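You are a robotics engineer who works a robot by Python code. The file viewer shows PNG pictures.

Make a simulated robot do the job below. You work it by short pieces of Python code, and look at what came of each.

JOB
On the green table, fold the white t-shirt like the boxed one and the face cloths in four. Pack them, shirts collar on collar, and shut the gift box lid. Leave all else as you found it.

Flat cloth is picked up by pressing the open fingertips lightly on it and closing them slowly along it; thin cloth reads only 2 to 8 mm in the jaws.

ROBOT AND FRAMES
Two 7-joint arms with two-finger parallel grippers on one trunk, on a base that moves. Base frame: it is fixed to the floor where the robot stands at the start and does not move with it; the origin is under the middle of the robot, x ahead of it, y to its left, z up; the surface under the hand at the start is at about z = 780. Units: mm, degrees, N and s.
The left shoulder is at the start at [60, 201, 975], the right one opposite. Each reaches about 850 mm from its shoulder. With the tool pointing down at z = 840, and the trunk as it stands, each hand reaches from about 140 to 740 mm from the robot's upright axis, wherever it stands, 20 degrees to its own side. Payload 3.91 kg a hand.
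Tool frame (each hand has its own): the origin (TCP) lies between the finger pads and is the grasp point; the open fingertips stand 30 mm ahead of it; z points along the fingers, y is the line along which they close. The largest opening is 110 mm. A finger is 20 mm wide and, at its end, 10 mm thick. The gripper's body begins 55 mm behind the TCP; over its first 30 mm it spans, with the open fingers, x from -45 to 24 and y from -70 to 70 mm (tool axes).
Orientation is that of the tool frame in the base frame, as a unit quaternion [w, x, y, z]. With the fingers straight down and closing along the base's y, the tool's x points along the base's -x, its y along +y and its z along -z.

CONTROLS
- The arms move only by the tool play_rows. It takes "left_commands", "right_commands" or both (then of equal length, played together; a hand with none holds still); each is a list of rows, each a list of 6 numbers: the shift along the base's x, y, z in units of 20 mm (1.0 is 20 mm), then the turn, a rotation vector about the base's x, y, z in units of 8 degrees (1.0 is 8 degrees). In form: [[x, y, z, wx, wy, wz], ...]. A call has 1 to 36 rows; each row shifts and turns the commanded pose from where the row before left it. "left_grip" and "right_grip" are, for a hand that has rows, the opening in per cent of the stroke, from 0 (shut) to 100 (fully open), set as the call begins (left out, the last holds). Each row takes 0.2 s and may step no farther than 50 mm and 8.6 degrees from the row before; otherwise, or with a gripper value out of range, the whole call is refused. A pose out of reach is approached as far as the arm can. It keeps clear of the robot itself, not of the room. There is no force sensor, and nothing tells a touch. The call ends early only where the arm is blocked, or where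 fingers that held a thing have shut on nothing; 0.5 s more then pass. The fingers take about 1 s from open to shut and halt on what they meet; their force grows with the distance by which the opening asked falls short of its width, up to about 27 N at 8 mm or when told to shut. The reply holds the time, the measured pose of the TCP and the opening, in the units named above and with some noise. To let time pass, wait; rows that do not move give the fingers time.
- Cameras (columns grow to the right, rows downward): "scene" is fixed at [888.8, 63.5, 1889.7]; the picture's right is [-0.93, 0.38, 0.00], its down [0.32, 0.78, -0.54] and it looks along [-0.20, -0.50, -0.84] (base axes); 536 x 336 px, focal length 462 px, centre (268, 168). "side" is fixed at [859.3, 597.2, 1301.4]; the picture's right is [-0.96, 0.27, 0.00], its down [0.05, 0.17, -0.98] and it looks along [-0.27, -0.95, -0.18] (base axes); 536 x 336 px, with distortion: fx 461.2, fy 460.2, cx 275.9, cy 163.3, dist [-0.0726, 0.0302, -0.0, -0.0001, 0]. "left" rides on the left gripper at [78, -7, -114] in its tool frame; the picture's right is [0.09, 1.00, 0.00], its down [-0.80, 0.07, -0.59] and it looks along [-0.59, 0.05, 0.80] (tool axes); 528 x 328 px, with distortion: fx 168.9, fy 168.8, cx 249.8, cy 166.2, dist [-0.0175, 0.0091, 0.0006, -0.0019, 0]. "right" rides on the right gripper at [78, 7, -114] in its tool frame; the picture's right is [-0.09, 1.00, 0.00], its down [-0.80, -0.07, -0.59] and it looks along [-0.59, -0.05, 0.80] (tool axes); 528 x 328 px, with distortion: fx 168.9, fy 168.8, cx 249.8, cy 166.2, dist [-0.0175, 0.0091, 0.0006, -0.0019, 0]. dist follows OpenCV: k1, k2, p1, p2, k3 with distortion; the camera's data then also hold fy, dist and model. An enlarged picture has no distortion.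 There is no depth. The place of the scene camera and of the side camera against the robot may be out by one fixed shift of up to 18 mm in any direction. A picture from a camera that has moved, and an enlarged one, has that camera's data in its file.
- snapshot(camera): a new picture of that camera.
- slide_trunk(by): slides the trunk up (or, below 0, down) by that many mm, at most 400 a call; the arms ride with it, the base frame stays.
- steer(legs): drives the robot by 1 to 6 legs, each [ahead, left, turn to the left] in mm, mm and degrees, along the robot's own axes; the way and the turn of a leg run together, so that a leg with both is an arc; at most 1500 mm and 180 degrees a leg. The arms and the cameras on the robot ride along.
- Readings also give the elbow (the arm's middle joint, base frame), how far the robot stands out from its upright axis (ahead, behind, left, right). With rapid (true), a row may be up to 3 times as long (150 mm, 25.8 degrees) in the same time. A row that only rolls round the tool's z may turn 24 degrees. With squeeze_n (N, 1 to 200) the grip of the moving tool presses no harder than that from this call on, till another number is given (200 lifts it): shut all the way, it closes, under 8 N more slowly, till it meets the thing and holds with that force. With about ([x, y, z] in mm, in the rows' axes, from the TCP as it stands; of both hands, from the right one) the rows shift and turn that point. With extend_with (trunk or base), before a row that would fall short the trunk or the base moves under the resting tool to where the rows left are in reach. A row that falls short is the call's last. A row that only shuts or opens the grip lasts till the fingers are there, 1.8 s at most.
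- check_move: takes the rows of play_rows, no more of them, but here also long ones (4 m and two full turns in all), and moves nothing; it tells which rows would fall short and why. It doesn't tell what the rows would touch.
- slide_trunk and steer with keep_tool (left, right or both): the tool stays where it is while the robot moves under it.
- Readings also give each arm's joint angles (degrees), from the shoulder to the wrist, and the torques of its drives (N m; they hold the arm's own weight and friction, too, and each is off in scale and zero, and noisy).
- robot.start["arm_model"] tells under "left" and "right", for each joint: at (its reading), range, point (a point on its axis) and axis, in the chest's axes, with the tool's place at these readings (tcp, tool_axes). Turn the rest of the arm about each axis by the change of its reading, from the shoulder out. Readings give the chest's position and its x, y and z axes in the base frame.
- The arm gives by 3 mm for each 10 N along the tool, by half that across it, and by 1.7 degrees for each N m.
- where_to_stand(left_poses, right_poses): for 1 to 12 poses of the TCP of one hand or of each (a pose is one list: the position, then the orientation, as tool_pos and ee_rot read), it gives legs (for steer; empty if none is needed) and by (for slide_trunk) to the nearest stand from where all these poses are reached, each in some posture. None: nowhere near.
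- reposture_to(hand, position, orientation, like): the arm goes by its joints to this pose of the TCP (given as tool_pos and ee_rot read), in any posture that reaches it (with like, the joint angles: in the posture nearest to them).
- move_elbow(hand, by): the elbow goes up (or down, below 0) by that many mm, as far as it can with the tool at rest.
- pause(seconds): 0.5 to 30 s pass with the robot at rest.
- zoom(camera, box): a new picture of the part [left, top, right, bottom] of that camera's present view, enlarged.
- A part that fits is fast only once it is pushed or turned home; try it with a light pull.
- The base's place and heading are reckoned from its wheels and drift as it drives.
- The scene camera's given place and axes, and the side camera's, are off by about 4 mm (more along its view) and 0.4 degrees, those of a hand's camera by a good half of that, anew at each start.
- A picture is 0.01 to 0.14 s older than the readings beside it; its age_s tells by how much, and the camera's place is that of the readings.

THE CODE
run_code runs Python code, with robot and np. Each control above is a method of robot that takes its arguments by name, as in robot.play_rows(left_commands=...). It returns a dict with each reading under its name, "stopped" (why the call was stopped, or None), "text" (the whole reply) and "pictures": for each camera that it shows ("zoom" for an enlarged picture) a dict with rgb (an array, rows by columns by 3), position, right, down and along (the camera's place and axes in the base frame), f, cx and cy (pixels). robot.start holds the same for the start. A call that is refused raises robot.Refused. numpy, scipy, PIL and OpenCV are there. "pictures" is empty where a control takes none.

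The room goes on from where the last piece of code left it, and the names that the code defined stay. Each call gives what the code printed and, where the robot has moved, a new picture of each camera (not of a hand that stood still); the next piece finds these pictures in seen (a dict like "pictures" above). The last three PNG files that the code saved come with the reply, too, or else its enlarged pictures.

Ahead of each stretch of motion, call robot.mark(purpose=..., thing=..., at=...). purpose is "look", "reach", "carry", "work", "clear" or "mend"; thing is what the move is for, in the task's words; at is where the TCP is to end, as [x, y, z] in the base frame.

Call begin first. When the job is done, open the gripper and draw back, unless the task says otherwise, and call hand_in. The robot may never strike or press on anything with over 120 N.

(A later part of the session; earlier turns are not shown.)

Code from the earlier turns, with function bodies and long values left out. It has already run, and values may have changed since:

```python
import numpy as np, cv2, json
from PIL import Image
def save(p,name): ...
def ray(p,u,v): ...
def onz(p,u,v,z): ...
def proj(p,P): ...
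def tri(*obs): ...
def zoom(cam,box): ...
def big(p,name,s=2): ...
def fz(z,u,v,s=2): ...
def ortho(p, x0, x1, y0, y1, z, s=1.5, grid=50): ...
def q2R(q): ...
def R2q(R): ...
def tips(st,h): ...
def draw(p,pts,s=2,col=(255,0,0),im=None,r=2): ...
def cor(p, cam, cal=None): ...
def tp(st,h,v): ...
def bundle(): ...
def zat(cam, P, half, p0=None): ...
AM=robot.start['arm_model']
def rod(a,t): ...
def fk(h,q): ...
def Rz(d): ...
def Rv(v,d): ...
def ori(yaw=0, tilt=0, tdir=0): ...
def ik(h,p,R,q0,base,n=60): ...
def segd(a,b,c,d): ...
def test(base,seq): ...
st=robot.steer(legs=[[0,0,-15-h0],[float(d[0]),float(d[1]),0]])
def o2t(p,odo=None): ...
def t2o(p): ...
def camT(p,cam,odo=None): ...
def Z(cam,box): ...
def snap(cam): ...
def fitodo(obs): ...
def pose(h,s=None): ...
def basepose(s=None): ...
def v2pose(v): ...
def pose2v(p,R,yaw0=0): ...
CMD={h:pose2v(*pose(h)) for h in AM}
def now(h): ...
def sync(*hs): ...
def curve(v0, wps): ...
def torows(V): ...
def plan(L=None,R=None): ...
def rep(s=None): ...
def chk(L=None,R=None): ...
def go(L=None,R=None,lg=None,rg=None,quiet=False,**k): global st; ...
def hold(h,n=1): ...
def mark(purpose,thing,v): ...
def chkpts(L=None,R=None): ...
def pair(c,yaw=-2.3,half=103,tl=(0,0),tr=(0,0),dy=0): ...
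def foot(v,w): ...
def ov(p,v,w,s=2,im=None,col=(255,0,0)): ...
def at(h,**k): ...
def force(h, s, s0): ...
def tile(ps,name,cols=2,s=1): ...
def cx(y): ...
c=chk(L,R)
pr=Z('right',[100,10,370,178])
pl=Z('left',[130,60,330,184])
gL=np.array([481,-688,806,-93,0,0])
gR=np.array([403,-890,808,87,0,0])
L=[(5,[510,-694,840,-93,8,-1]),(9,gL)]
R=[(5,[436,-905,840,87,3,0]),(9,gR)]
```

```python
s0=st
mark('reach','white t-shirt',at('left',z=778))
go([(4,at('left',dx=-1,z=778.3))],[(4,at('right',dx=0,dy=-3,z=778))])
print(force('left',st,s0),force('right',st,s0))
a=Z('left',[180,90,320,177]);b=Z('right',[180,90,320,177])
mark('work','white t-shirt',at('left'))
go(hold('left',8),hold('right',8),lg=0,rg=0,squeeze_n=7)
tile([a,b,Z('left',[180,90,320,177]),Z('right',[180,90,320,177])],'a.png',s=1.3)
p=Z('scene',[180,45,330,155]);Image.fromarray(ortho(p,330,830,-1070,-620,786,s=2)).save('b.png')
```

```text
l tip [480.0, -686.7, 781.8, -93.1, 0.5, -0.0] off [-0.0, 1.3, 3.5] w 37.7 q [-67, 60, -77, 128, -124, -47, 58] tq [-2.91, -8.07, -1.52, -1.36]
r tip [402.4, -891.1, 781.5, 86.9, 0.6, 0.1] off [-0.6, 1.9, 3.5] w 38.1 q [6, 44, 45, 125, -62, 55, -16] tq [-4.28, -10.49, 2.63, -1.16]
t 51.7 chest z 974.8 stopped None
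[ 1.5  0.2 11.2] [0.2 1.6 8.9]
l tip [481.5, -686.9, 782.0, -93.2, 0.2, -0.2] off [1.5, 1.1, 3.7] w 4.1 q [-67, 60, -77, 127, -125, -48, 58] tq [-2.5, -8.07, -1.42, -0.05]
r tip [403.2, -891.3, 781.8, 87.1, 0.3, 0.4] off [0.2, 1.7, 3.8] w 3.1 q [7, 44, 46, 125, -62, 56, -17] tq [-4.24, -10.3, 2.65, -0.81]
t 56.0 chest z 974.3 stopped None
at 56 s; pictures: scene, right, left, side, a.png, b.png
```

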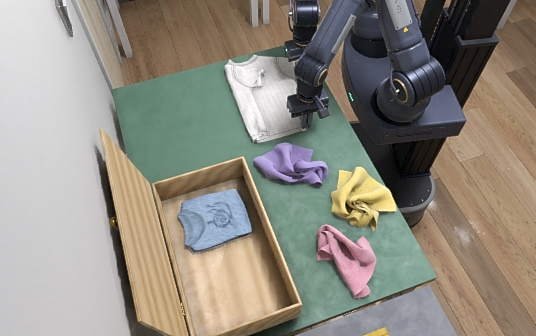

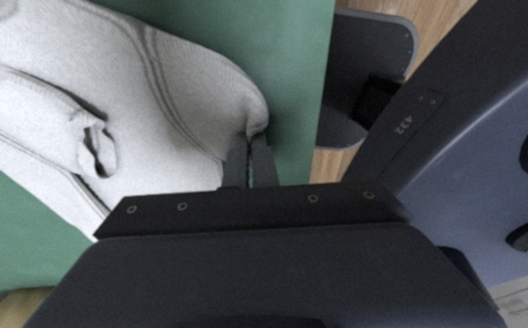

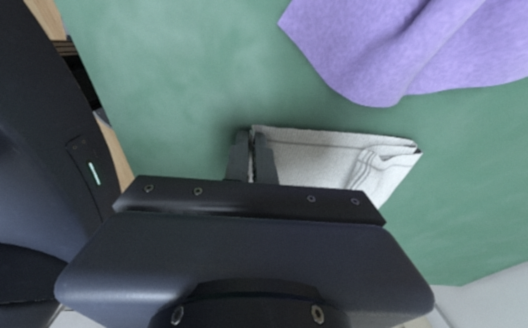

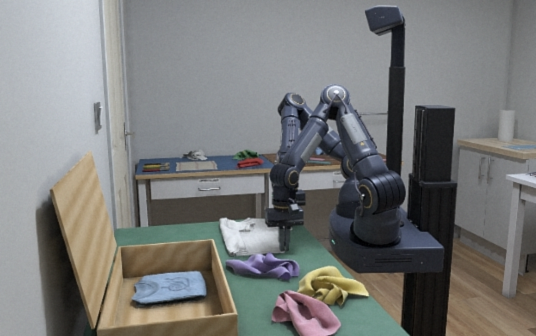

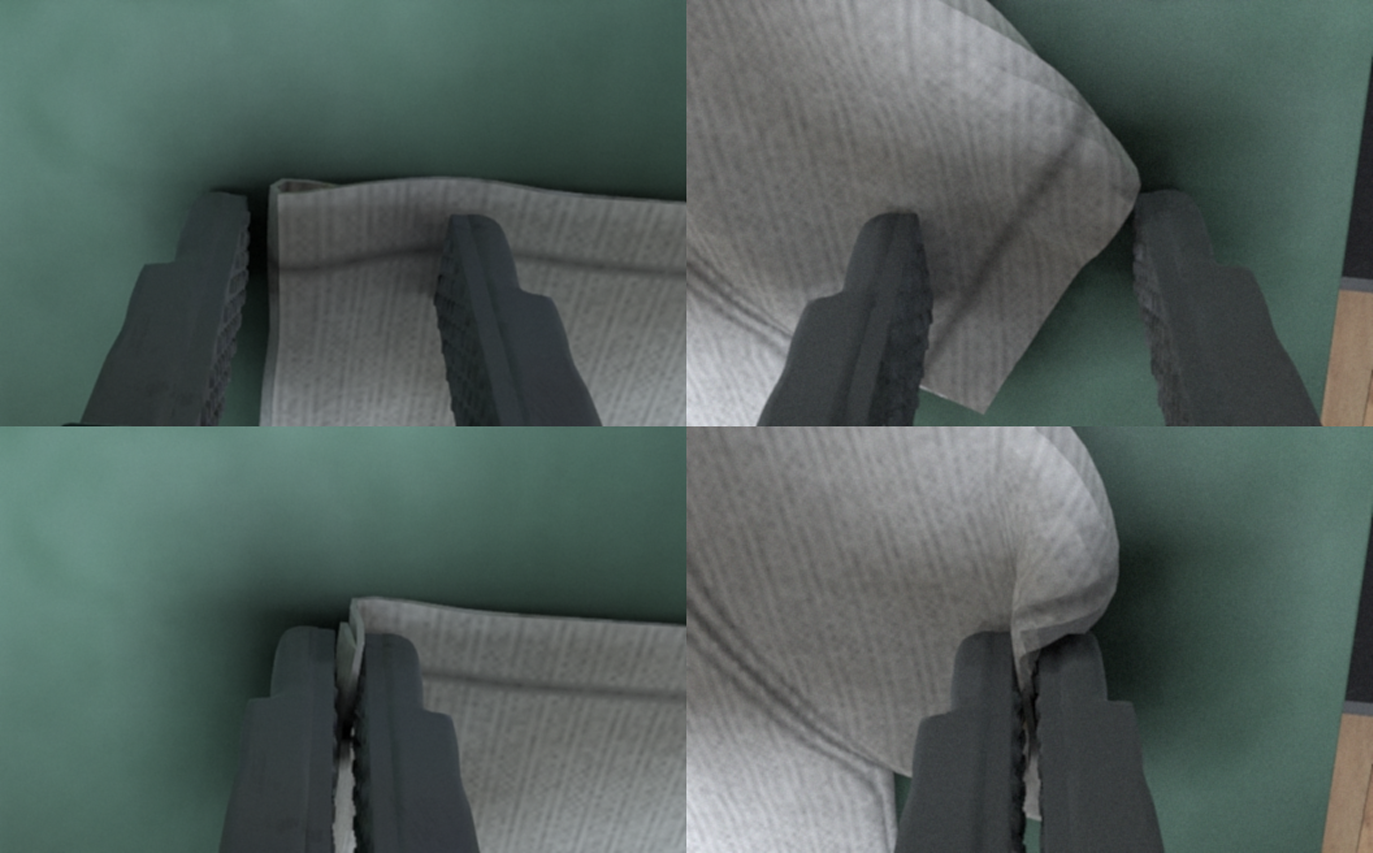

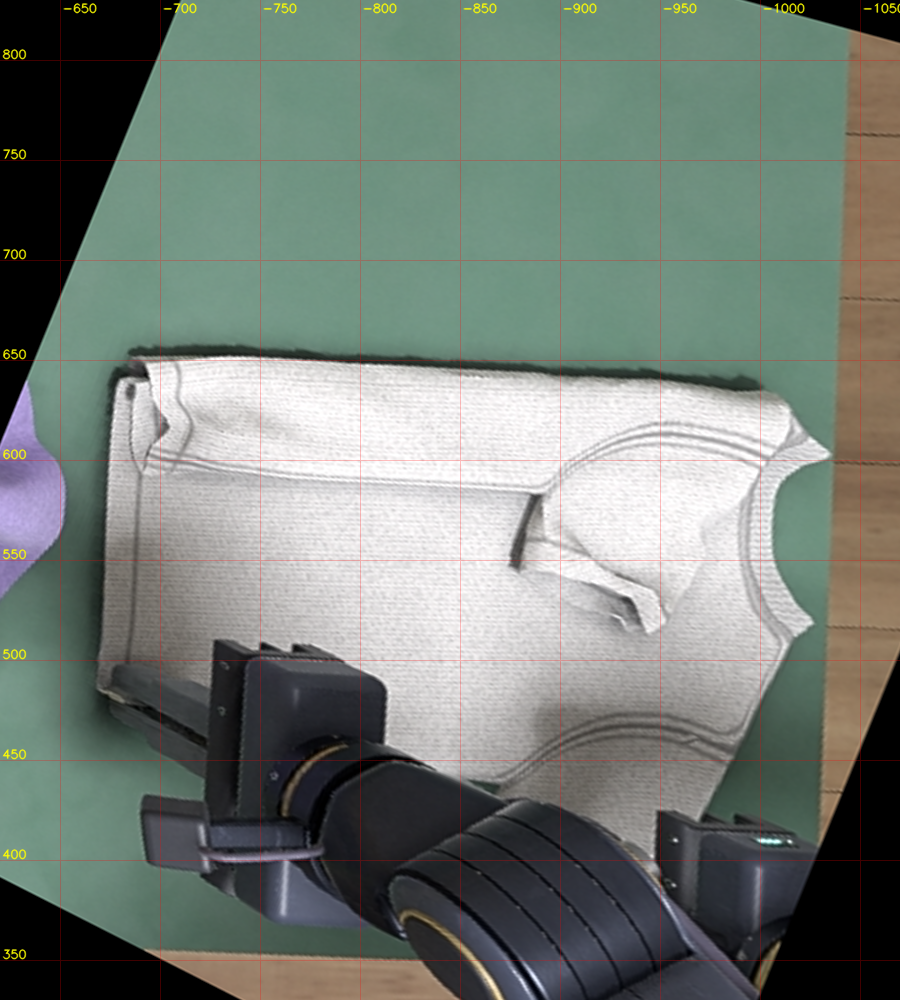

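```python
L=[(3,[485,-688,800,-93,-4,0]),(7,[505,-689,814,-93,-15,0]),(11,[531,-690,807,-93.5,-29,1]),(14,[542,-691,801,-93.5,-36,2])]
R=[(3,[412,-897,824,87,-3,0]),(7,[488,-910,877,87,-11,0]),(11,[563,-918,848,87,-20,1]),(14,[589,-920,816,86.5,-25,1])]
c=chk(L,R)
q0={h:np.array(st[h+'_joint angles']) for h in AM}
test(basepose(),[(str(a[0]),v2pose(a[1]),v2pose(b[1])) for a,b in zip(L,R)])
if 'every row' in c['text']:
    mark('work','white t-shirt',L[-1][1])
    go(L,R,lg=0,rg=0,squeeze_n=200)
    p=Z('scene',[180,45,330,155]);Image.fromarray(ortho(p,330,830,-1070,-620,786,s=2)).save('a.png');big(Z('side',[170,190,310,280]),'b.png')
```

```text
left_commands 14 max step 9.3 3.8
right_commands 14 max step 28.3 2.4
every row is in reach
3: l err 0 q [-66, 60, -80, 122, -131, -56, 62] r err 0 q [9, 41, 50, 119, -51, 64, -27] gap 173
7: l err 0 q [-57, 61, -78, 109, -137, -71, 66] r err 0 q [6, 47, 50, 93, -44, 84, -41] gap 190
11: l err 0 q [-43, 67, -71, 93, -142, -86, 70] r err 0 q [0, 63, 45, 67, -45, 97, -53] gap 211
14: l err 0 q [-37, 70, -68, 84, -143, -94, 72] r err 0 q [-3, 72, 42, 53, -46, 102, -58] gap 215
l tip [541.8, -689.7, 801.3, -93.3, -36.1, 1.5] off [-0.2, 1.3, 0.3] w 3.4 q [-38, 70, -69, 85, -142, -94, 71] tq [-6.29, -15.93, -4.23, -3.02]
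r tip [588.8, -918.3, 817.3, 86.5, -25.2, 1.0] off [-0.2, 1.7, 1.3] w 2.7 q [-3, 71, 42, 54, -46, 102, -57] tq [-8.97, -21.48, 4.87, -2.77]
t 59.2 chest z 973.7 stopped None
at 59 s; pictures: scene, right, left, side, a.png, b.png
```

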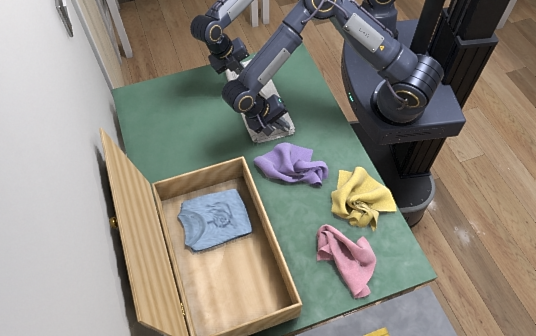

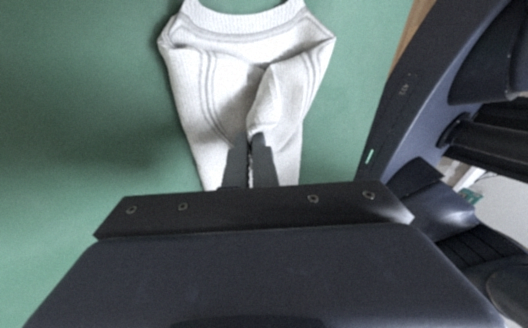

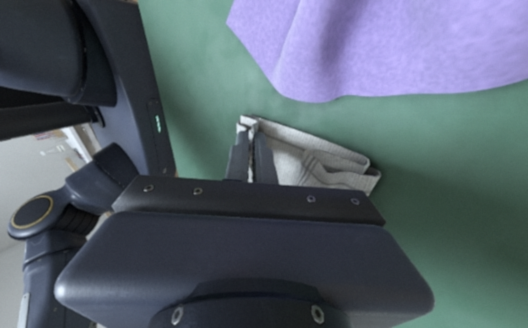

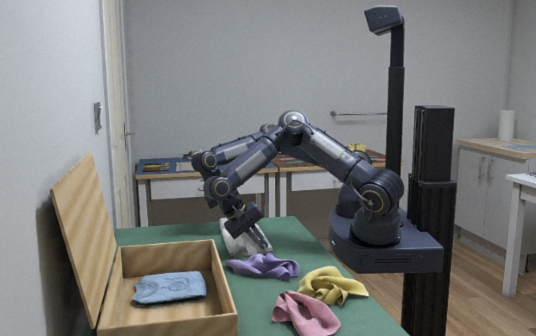

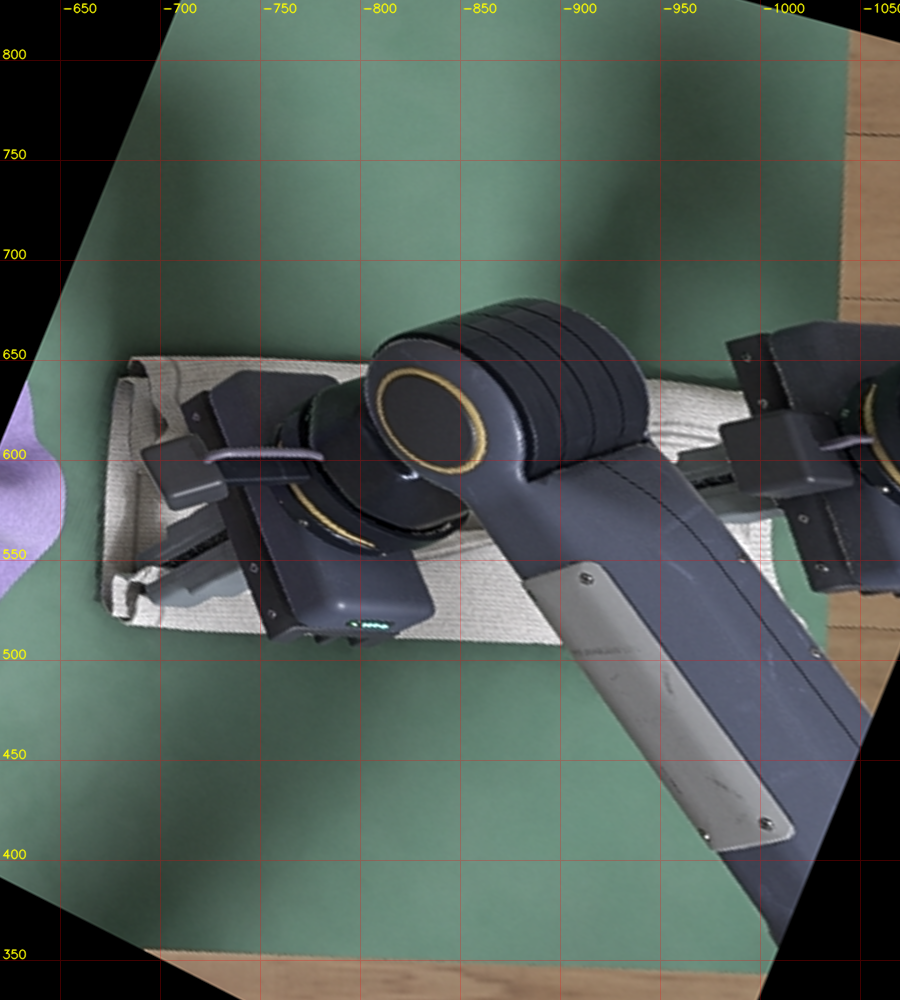

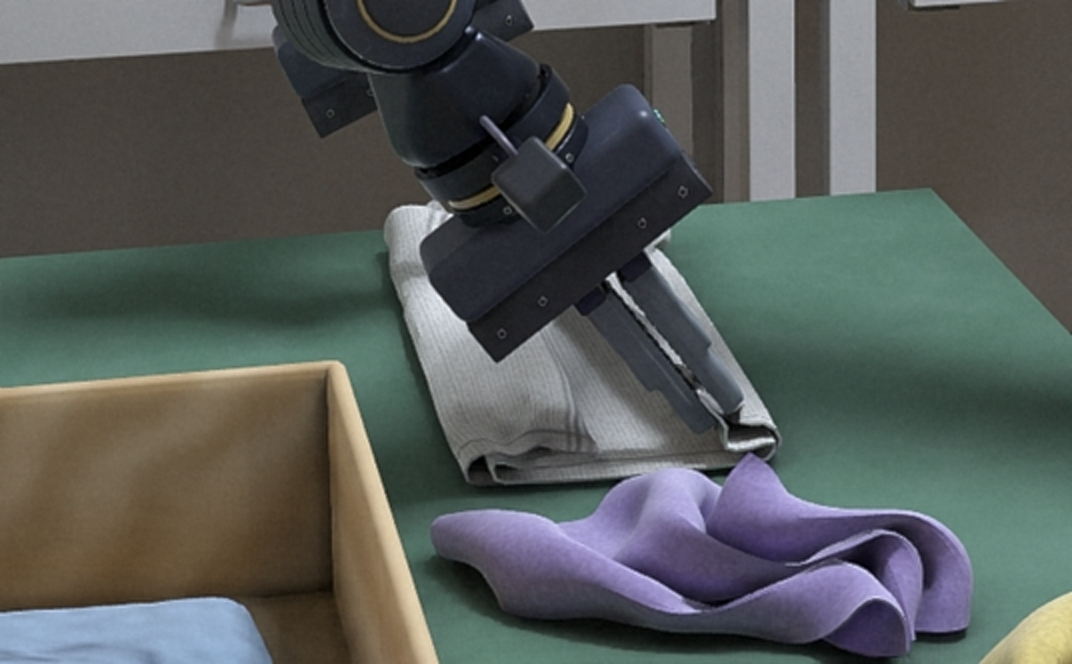

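```python
pr=Z('right',[100,0,400,186])
Image.fromarray(ortho(pr,440,700,-1060,-800,790,s=3)).save('a.png')
big(pr,'b.png')
```

```text
at 59 s; pictures: a.png, b.png
```

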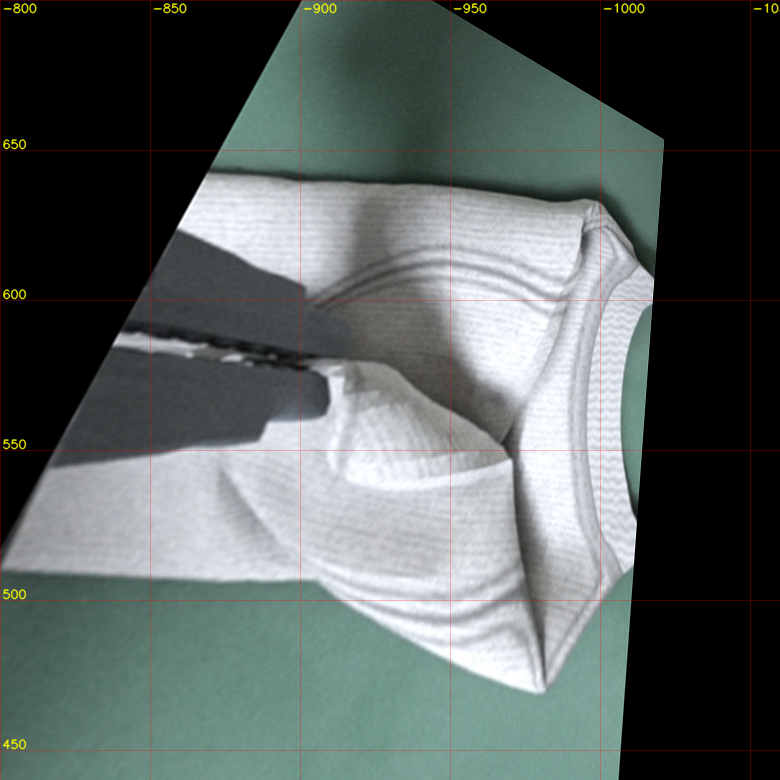

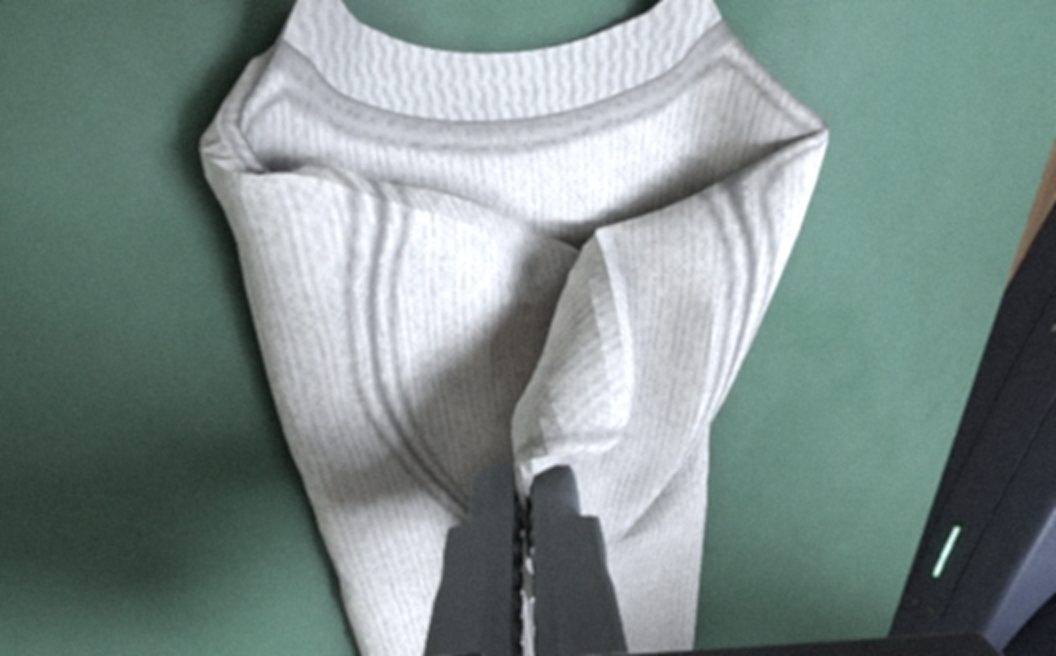

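```python
mark('work','white t-shirt',at('right',dx=3,dy=21))
go([(4,at('left',dx=-3))],[(4,at('right',dx=3,dy=21,dz=-2))])
pr=Z('right',[100,0,400,186])
Image.fromarray(ortho(pr,440,700,-1060,-800,790,s=3)).save('a.png')
big(pr,'b.png')
```

```text
l tip [539.0, -689.7, 801.1, -93.3, -36.0, 1.6] off [0.0, 1.3, 0.1] w 3.4 q [-38, 70, -69, 86, -142, -94, 71] tq [-6.03, -15.52, -4.13, -3.46]
r tip [591.7, -897.4, 814.9, 86.5, -25.1, 0.9] off [-0.3, 1.6, 0.9] w 2.7 q [-5, 73, 42, 52, -46, 102, -56] tq [-9.04, -21.03, 4.73, -3.0]
t 60.3 chest z 973.7 stopped None
at 60 s; pictures: scene, right, side, a.png, b.png
```

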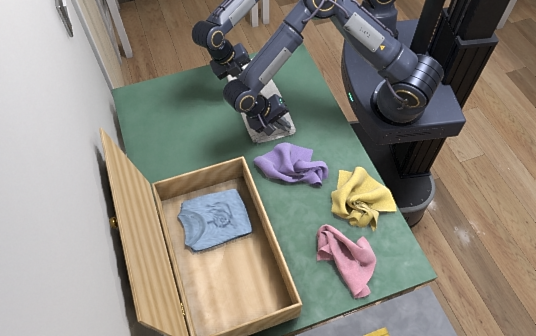

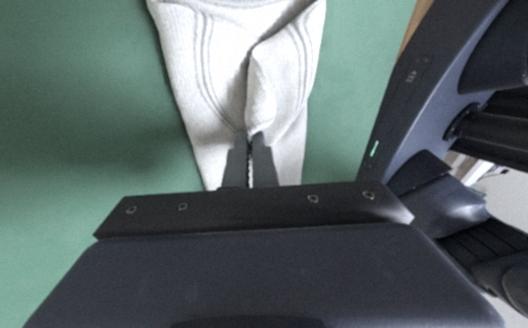

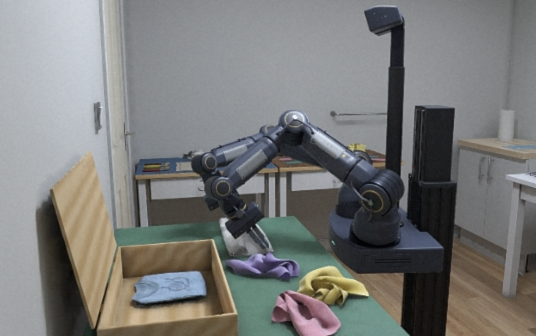

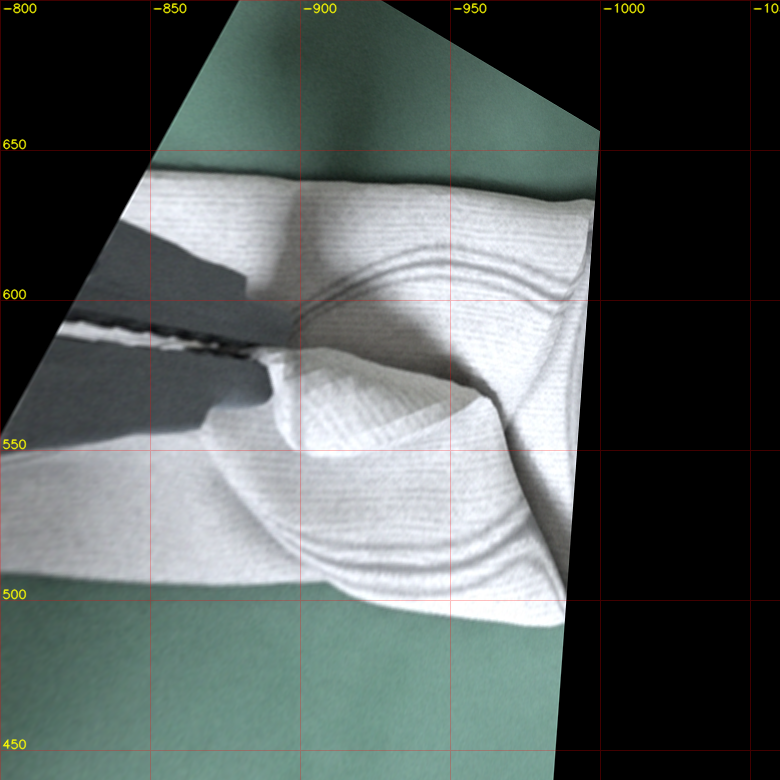

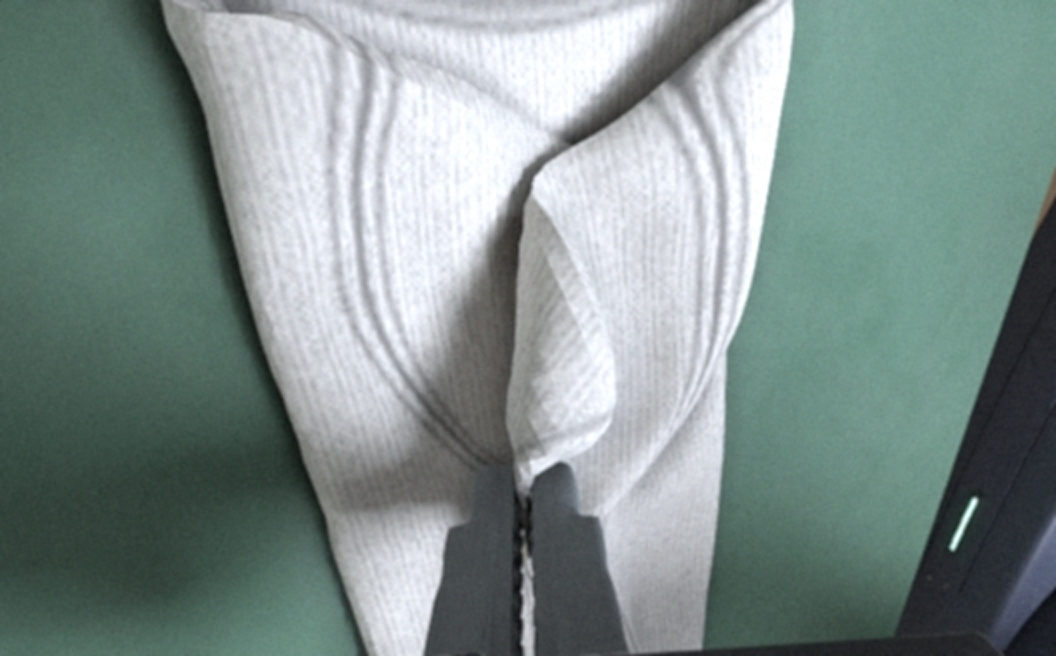

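```python
L=[(3,at('left',dx=2,dz=1)),(7,at('left',dx=40,dz=12,tx=-32)),(12,at('left',dx=85,dz=70,tx=-15))]
R=[(3,at('right')),(7,at('right',dx=45,dz=2,tx=-15)),(12,at('right',dx=75,dz=70,tx=0))]
c=chk(L,R)
if 'every row' in c['text']:
    mark('clear','white t-shirt',L[-1][1])
    go(L,R,lg=22,rg=38)
    print(st['left_elbow'],st['right_elbow'])
    big(Z('right',[100,0,400,186]),'a.png');big(Z('side',[170,190,310,280]),'b.png');big(Z('left',[100,30,360,190]),'c.png')
```

```text
left_commands 12 max step 18.2 4.4
right_commands 12 max step 19.7 3.6
every row is in reach
l tip [624.8, -689.1, 871.4, -93.4, -14.8, 1.9] off [0.8, 1.9, 0.4] w 22.4 q [-43, 63, -77, 80, -142, -87, 73] tq [-5.69, -15.04, -4.23, -4.81]
r tip [666.4, -897.4, 884.8, 86.5, 0.1, 0.9] off [-0.6, 1.6, 0.8] w 37.7 q [-7, 63, 45, 56, -54, 88, -55] tq [-9.63, -21.06, 4.94, -3.72]
t 63.8 chest z 974.2 stopped None
[394.0, -781.0, 1189.0] [396.0, -1076.0, 1130.0]
at 64 s; pictures: scene, right, left, side, a.png, b.png, c.png
```

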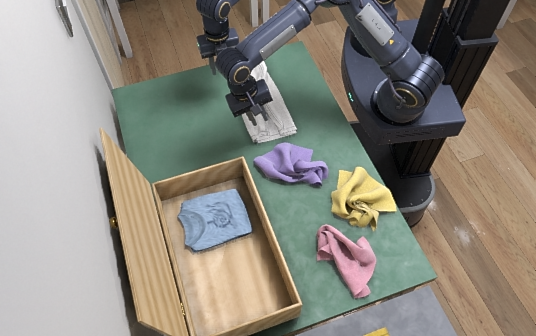

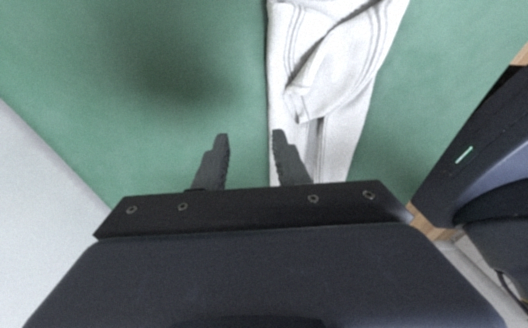

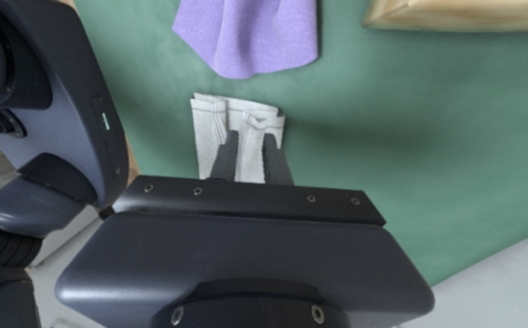

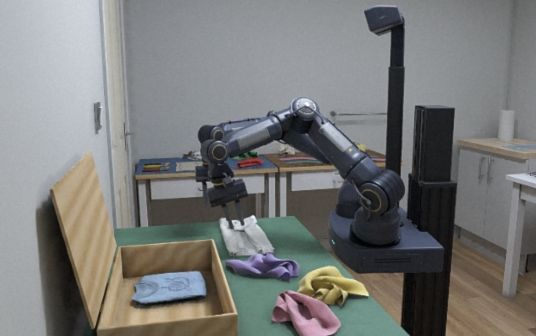

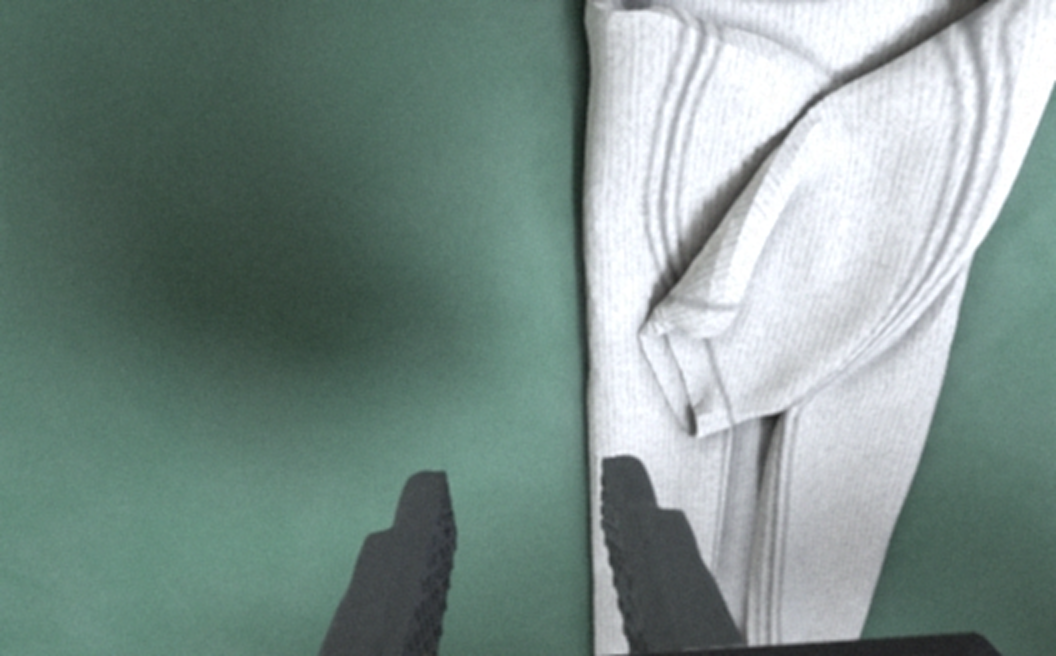

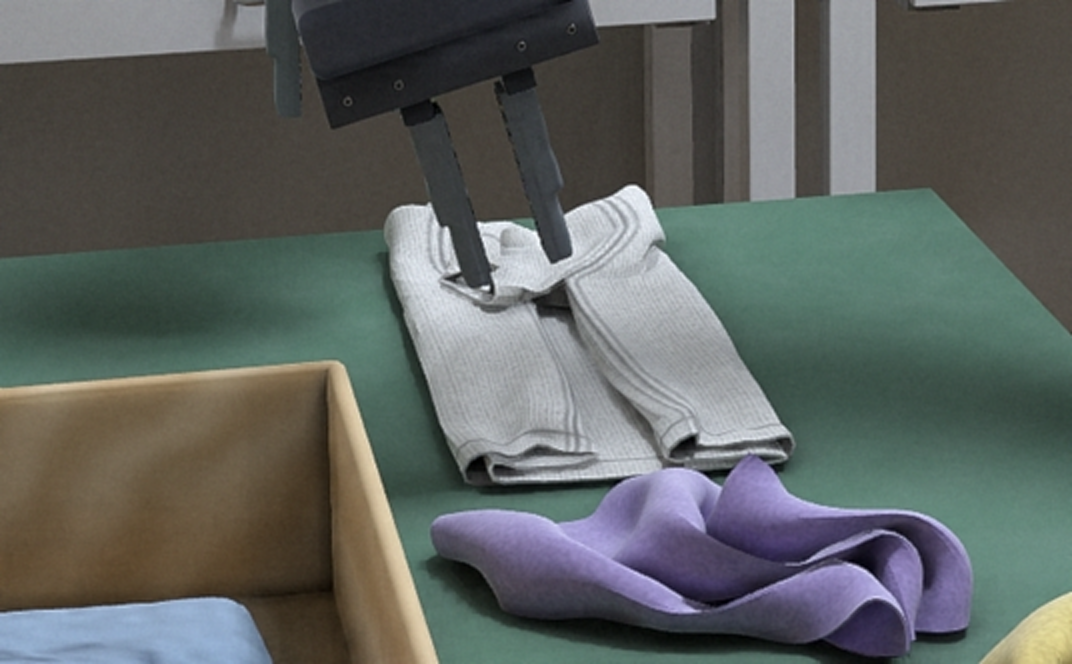

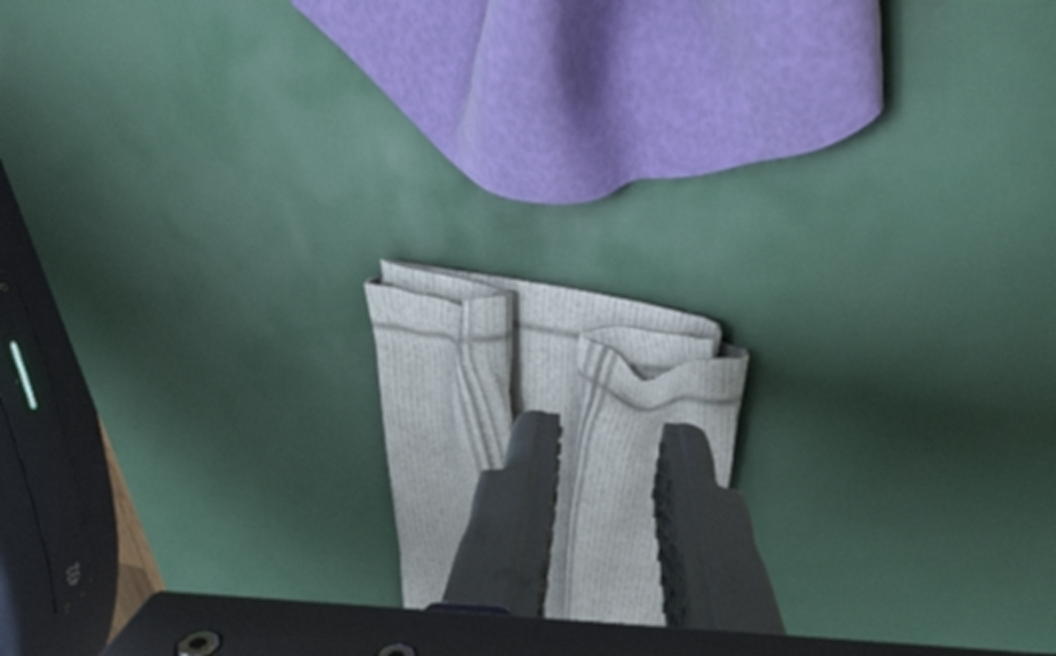

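```python
p=Z('scene',[200,45,320,155]);Image.fromarray(ortho(p,430,730,-1070,-620,790,s=2)).save('a.png')
def chain(h,targets):
    out=[];v=CMD[h]
    for t in targets:
        t=np.array(t,float); out+=[(v+t)/2,t]; v=t
    return out
for sep,lean in((30,0),(100,0),(100,8),(100,15)):
    c=np.array([584,-690]);e=np.array([sep/2,0])
    Ls=chain('left',[[*(c+e),860,-183,-lean,0],[*(c+e),790,-183,-lean,0],[c[0]+e[0]-9,-850,920,-183,-lean,0],[c[0]+e[0]-18,-990,830,-183,-lean,0]])
    Rs=chain('right',[[*(c-e),860,-3,lean,0],[*(c-e),790,-3,lean,0],[c[0]-e[0]-9,-850,920,-3,lean,0],[c[0]-e[0]-18,-990,830,-3,lean,0]])
    print(sep,lean,end=': ');chkpts(Ls,Rs)
```

```text
30 0: left hand would fall short: row 3, 4 (row 3: the arm would meet the other arm; short by 25.0 mm and 0.0 degrees; the last pose is in reach with the trunk moved by 50.0 mm; with extend_with the robot looks for a place from which the rows are in reach)
right hand would fall short: row 2, 3 (row 2: the arm would meet the other arm; short by 96.0 mm and 37.0 degrees; another posture of the arm reaches the last pose; with extend_with the robot looks for a place from which the rows are in reach)
100 0: left hand would fall short: row 2 (row 2: the arm would meet the other arm; short by 3.0 mm and 27.0 degrees; the last pose is in reach with the trunk moved by 100.0 mm; with extend_with the robot looks for a place from which the rows are in reach)
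right hand would fall short: row 2 (row 2: the arm would meet the other arm; short by 94.0 mm and 34.0 degrees; another posture of the arm reaches the last pose; with extend_with the robot looks for a place from which the rows are in reach)
100 8: left hand would fall short: row 2 (row 2: the arm would meet the other arm; short by 3.0 mm and 19.0 degrees; the last pose is in reach with the trunk moved by 150.0 mm; with extend_with the robot looks for a place from which the rows are in reach)
right hand would fall short: row 2 (row 2: the arm would meet the other arm; short by 68.0 mm and 24.0 degrees; another posture of the arm reaches the last pose; with extend_with the robot looks for a place from which the rows are in reach)
100 15: every row is in reach
at 64 s; pictures: scene, side, a.png
```

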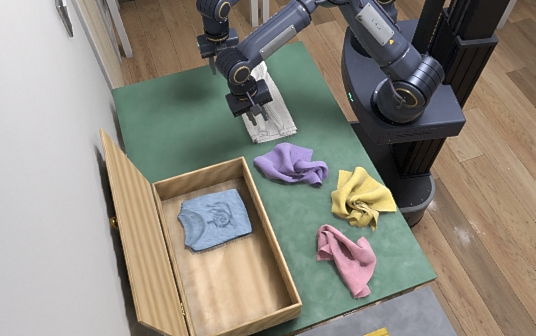

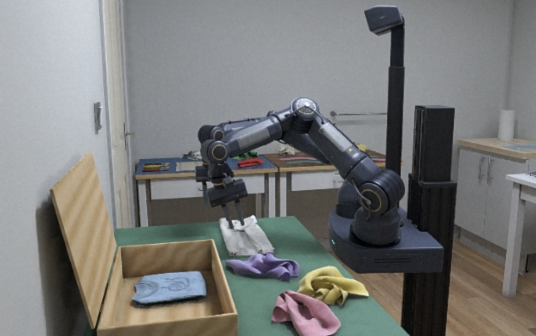

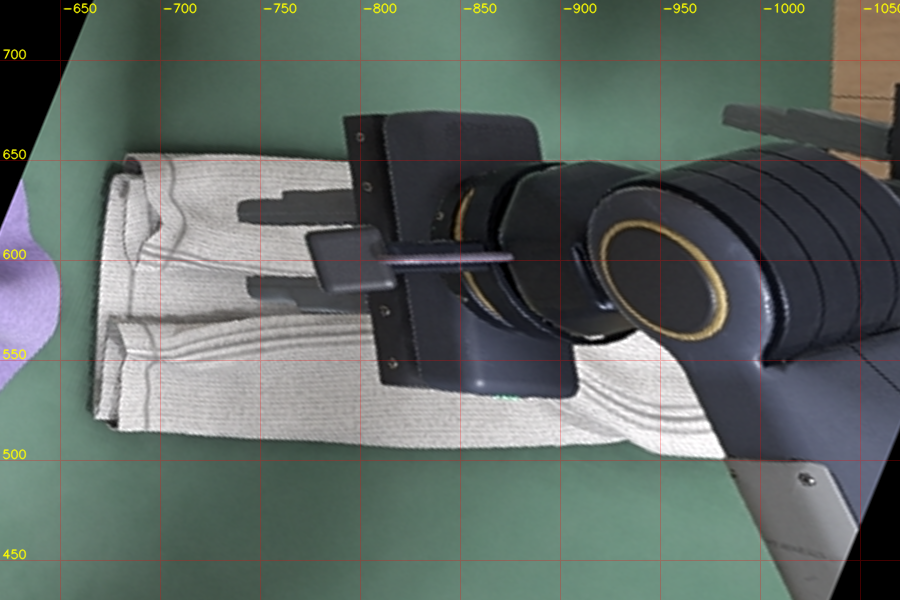

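```python
def trial(tl,tr,show=True):
    gL=np.array([631,-692,822,-183,tl,-9]); gR=np.array([534,-688,822,-3,tr,-9])
    L=[(8,[636,-690,862,-150,tl,-4]),(15,gL)];R=[(8,[545,-820,872,40,tr*.6,-2]),(15,[533,-700,838,0,tr,-8]),(18,gR)]
    V=plan(L,R)
    more=[(0,784,-9),(-40,860,-3),(-140,925,3),(-230,880,9),(-272,822,12)]
    Ls=list(V['left'][1:])+[[631+dy*.055,-692+dy,z,-183,tl,ty] for dy,z,ty in more]
    Rs=list(V['right'][1:])+[[534+dy*.055,-688+dy,z,-3,tr,ty] for dy,z,ty in more]
    print(tl,tr,end=': ');chkpts(Ls,Rs);return L,R
for tl,tr in((-15,15),(-12,18),(-10,20),(-10,15),(-12,12)): trial(tl,tr)
```

```text
-15 15: every row is in reach
-12 18: every row is in reach
-10 20: every row is in reach
-10 15: every row is in reach
-12 12: every row is in reach
at 64 s; pictures: scene, side
```

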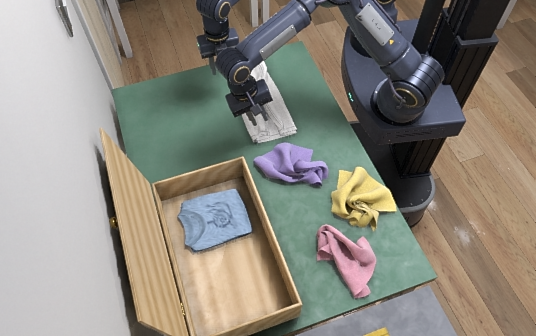

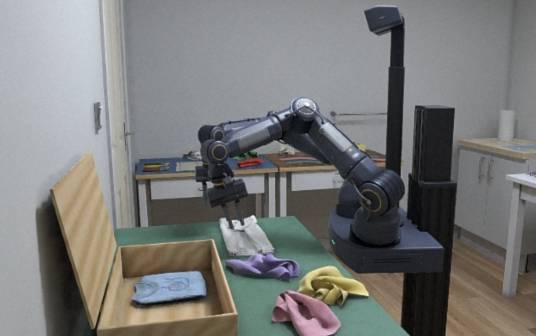

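```python
L,R=trial(-11,16)
mark('reach','white t-shirt',L[-1][1])
go(L,R,lg=48,rg=48)
print(st['left_elbow'],st['right_elbow'])
tile([ov(Z(h,[120,40,390,208]),np.r_[now(h)[:2],785,now(h)[3:]],48,s=1) for h in('left','right')],'a.png',s=1.4)
big(Z('side',[170,130,330,280]),'b.png')
```

```text
-11 16: every row is in reach
l tip [630.9, -691.3, 822.1, -182.7, -11.4, -8.9] off [-0.1, 0.7, 0.1] w 48.3 q [-32, 52, -57, 86, -147, -70, -15] tq [-6.2, -14.87, -2.54, -4.78]
r tip [533.0, -686.9, 823.5, -3.0, 16.2, -9.2] off [-1.0, 1.1, 1.5] w 47.9 q [-41, 61, 25, 84, -58, 66, 80] tq [-4.99, -18.46, 3.68, -4.31]
t 68.5 chest z 973.7 stopped None
[417.0, -710.0, 1218.0] [361.0, -916.0, 1194.0]
at 68 s; pictures: scene, right, left, side, a.png, b.png
```

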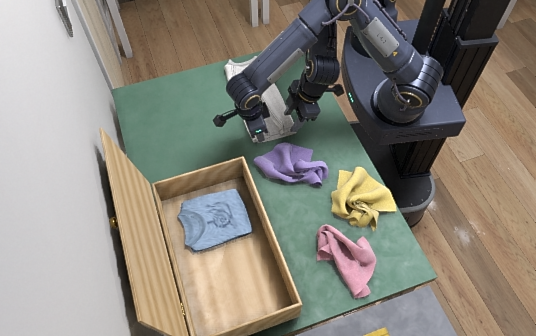

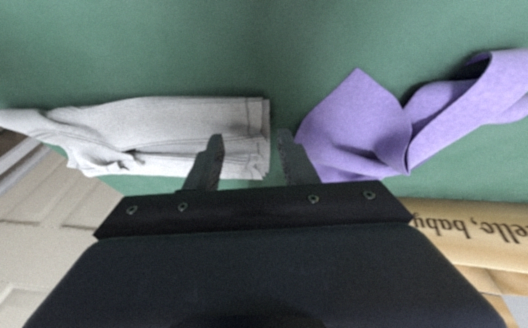

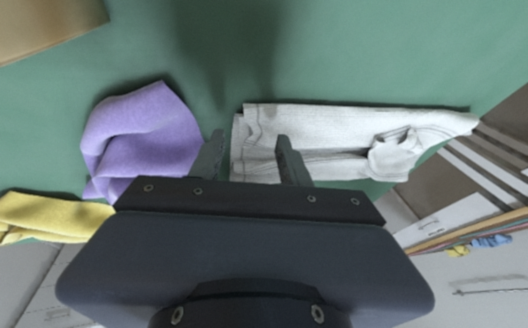

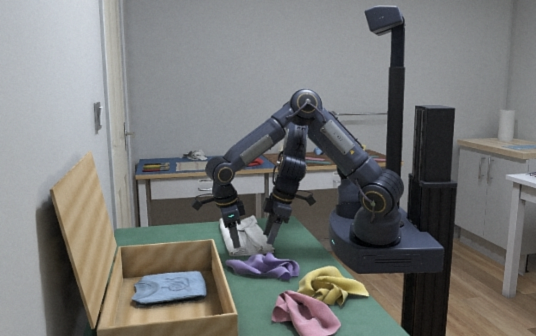

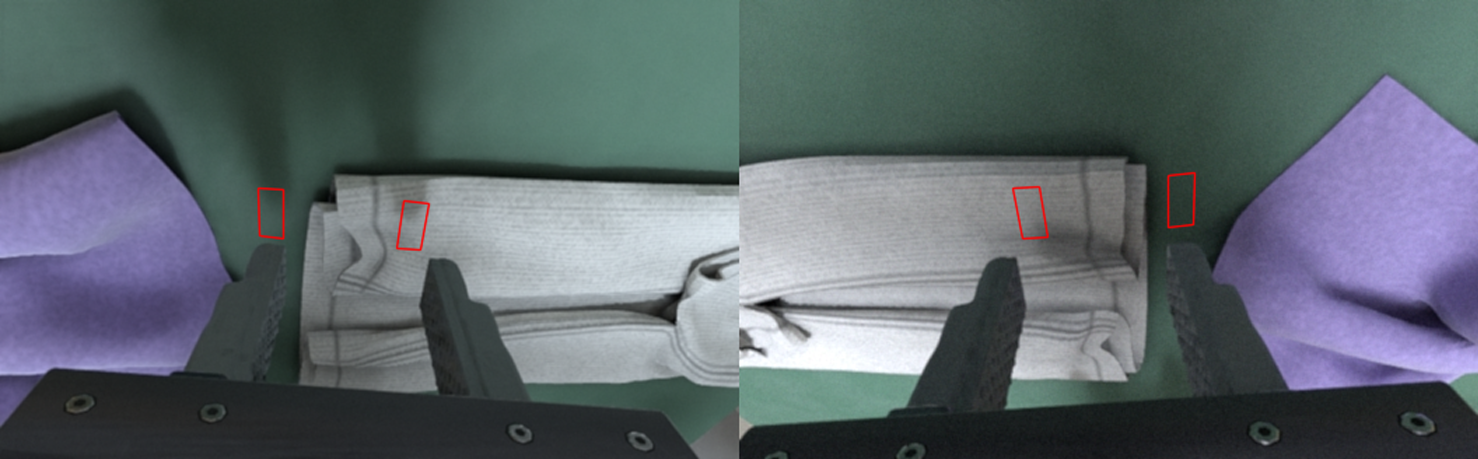

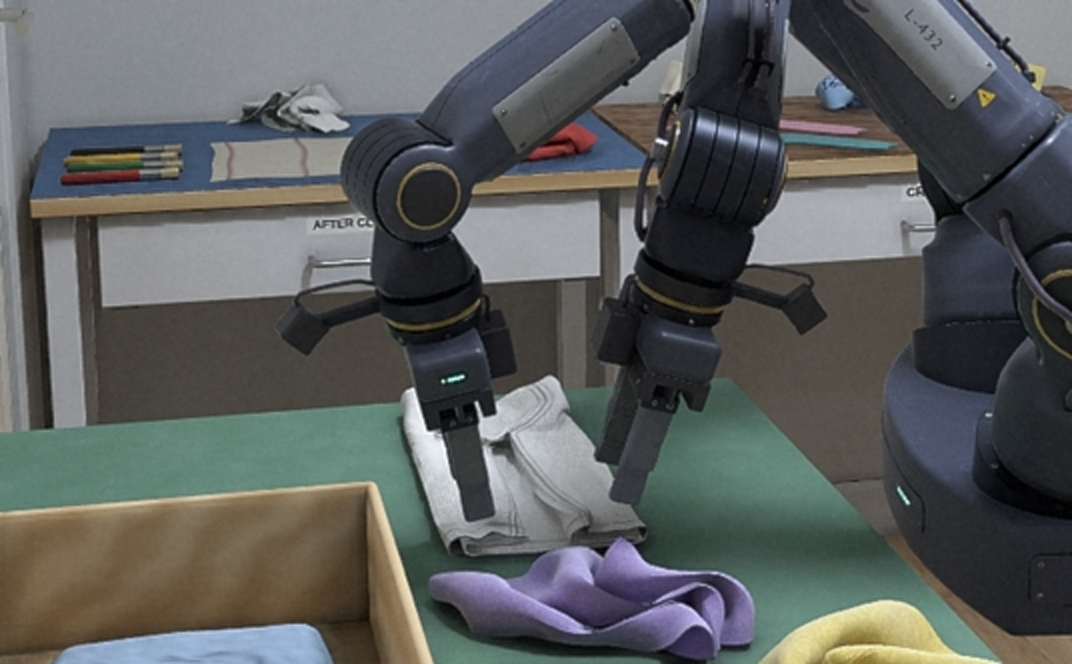

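```python
s0=st
mark('reach','white t-shirt',at('left',z=782))
go([(3,at('left',dx=-2,dy=-7,z=797)),(6,at('left',dx=-2,dy=-7,z=782))],[(3,at('right',dx=1,dy=-6,z=797)),(6,at('right',dx=1,dy=-6,z=782.3))])
print(force('left',st,s0),force('right',st,s0))
tile([Z('left',[180,90,320,177]),Z('right',[180,90,320,177])],'a.png',s=1.4)
big(Z('side',[215,225,285,269]),'b.png')
```

```text
l tip [628.7, -698.1, 786.9, -182.9, -11.2, -8.6] off [-0.3, 0.9, 4.9] w 47.9 q [-31, 56, -55, 88, -144, -66, -17] tq [-4.13, -10.08, -2.08, -2.94]
r tip [534.0, -693.2, 786.9, -3.0, 16.4, -9.0] off [-1.0, 0.8, 4.6] w 47.3 q [-40, 64, 22, 86, -60, 61, 82] tq [-4.83, -14.86, 3.47, -2.99]
t 69.9 chest z 974.2 stopped None
[-1.5 -0.3 13.6] [ 0.  -1.6  7.2]
at 70 s; pictures: scene, right, left, side, a.png, b.png
```

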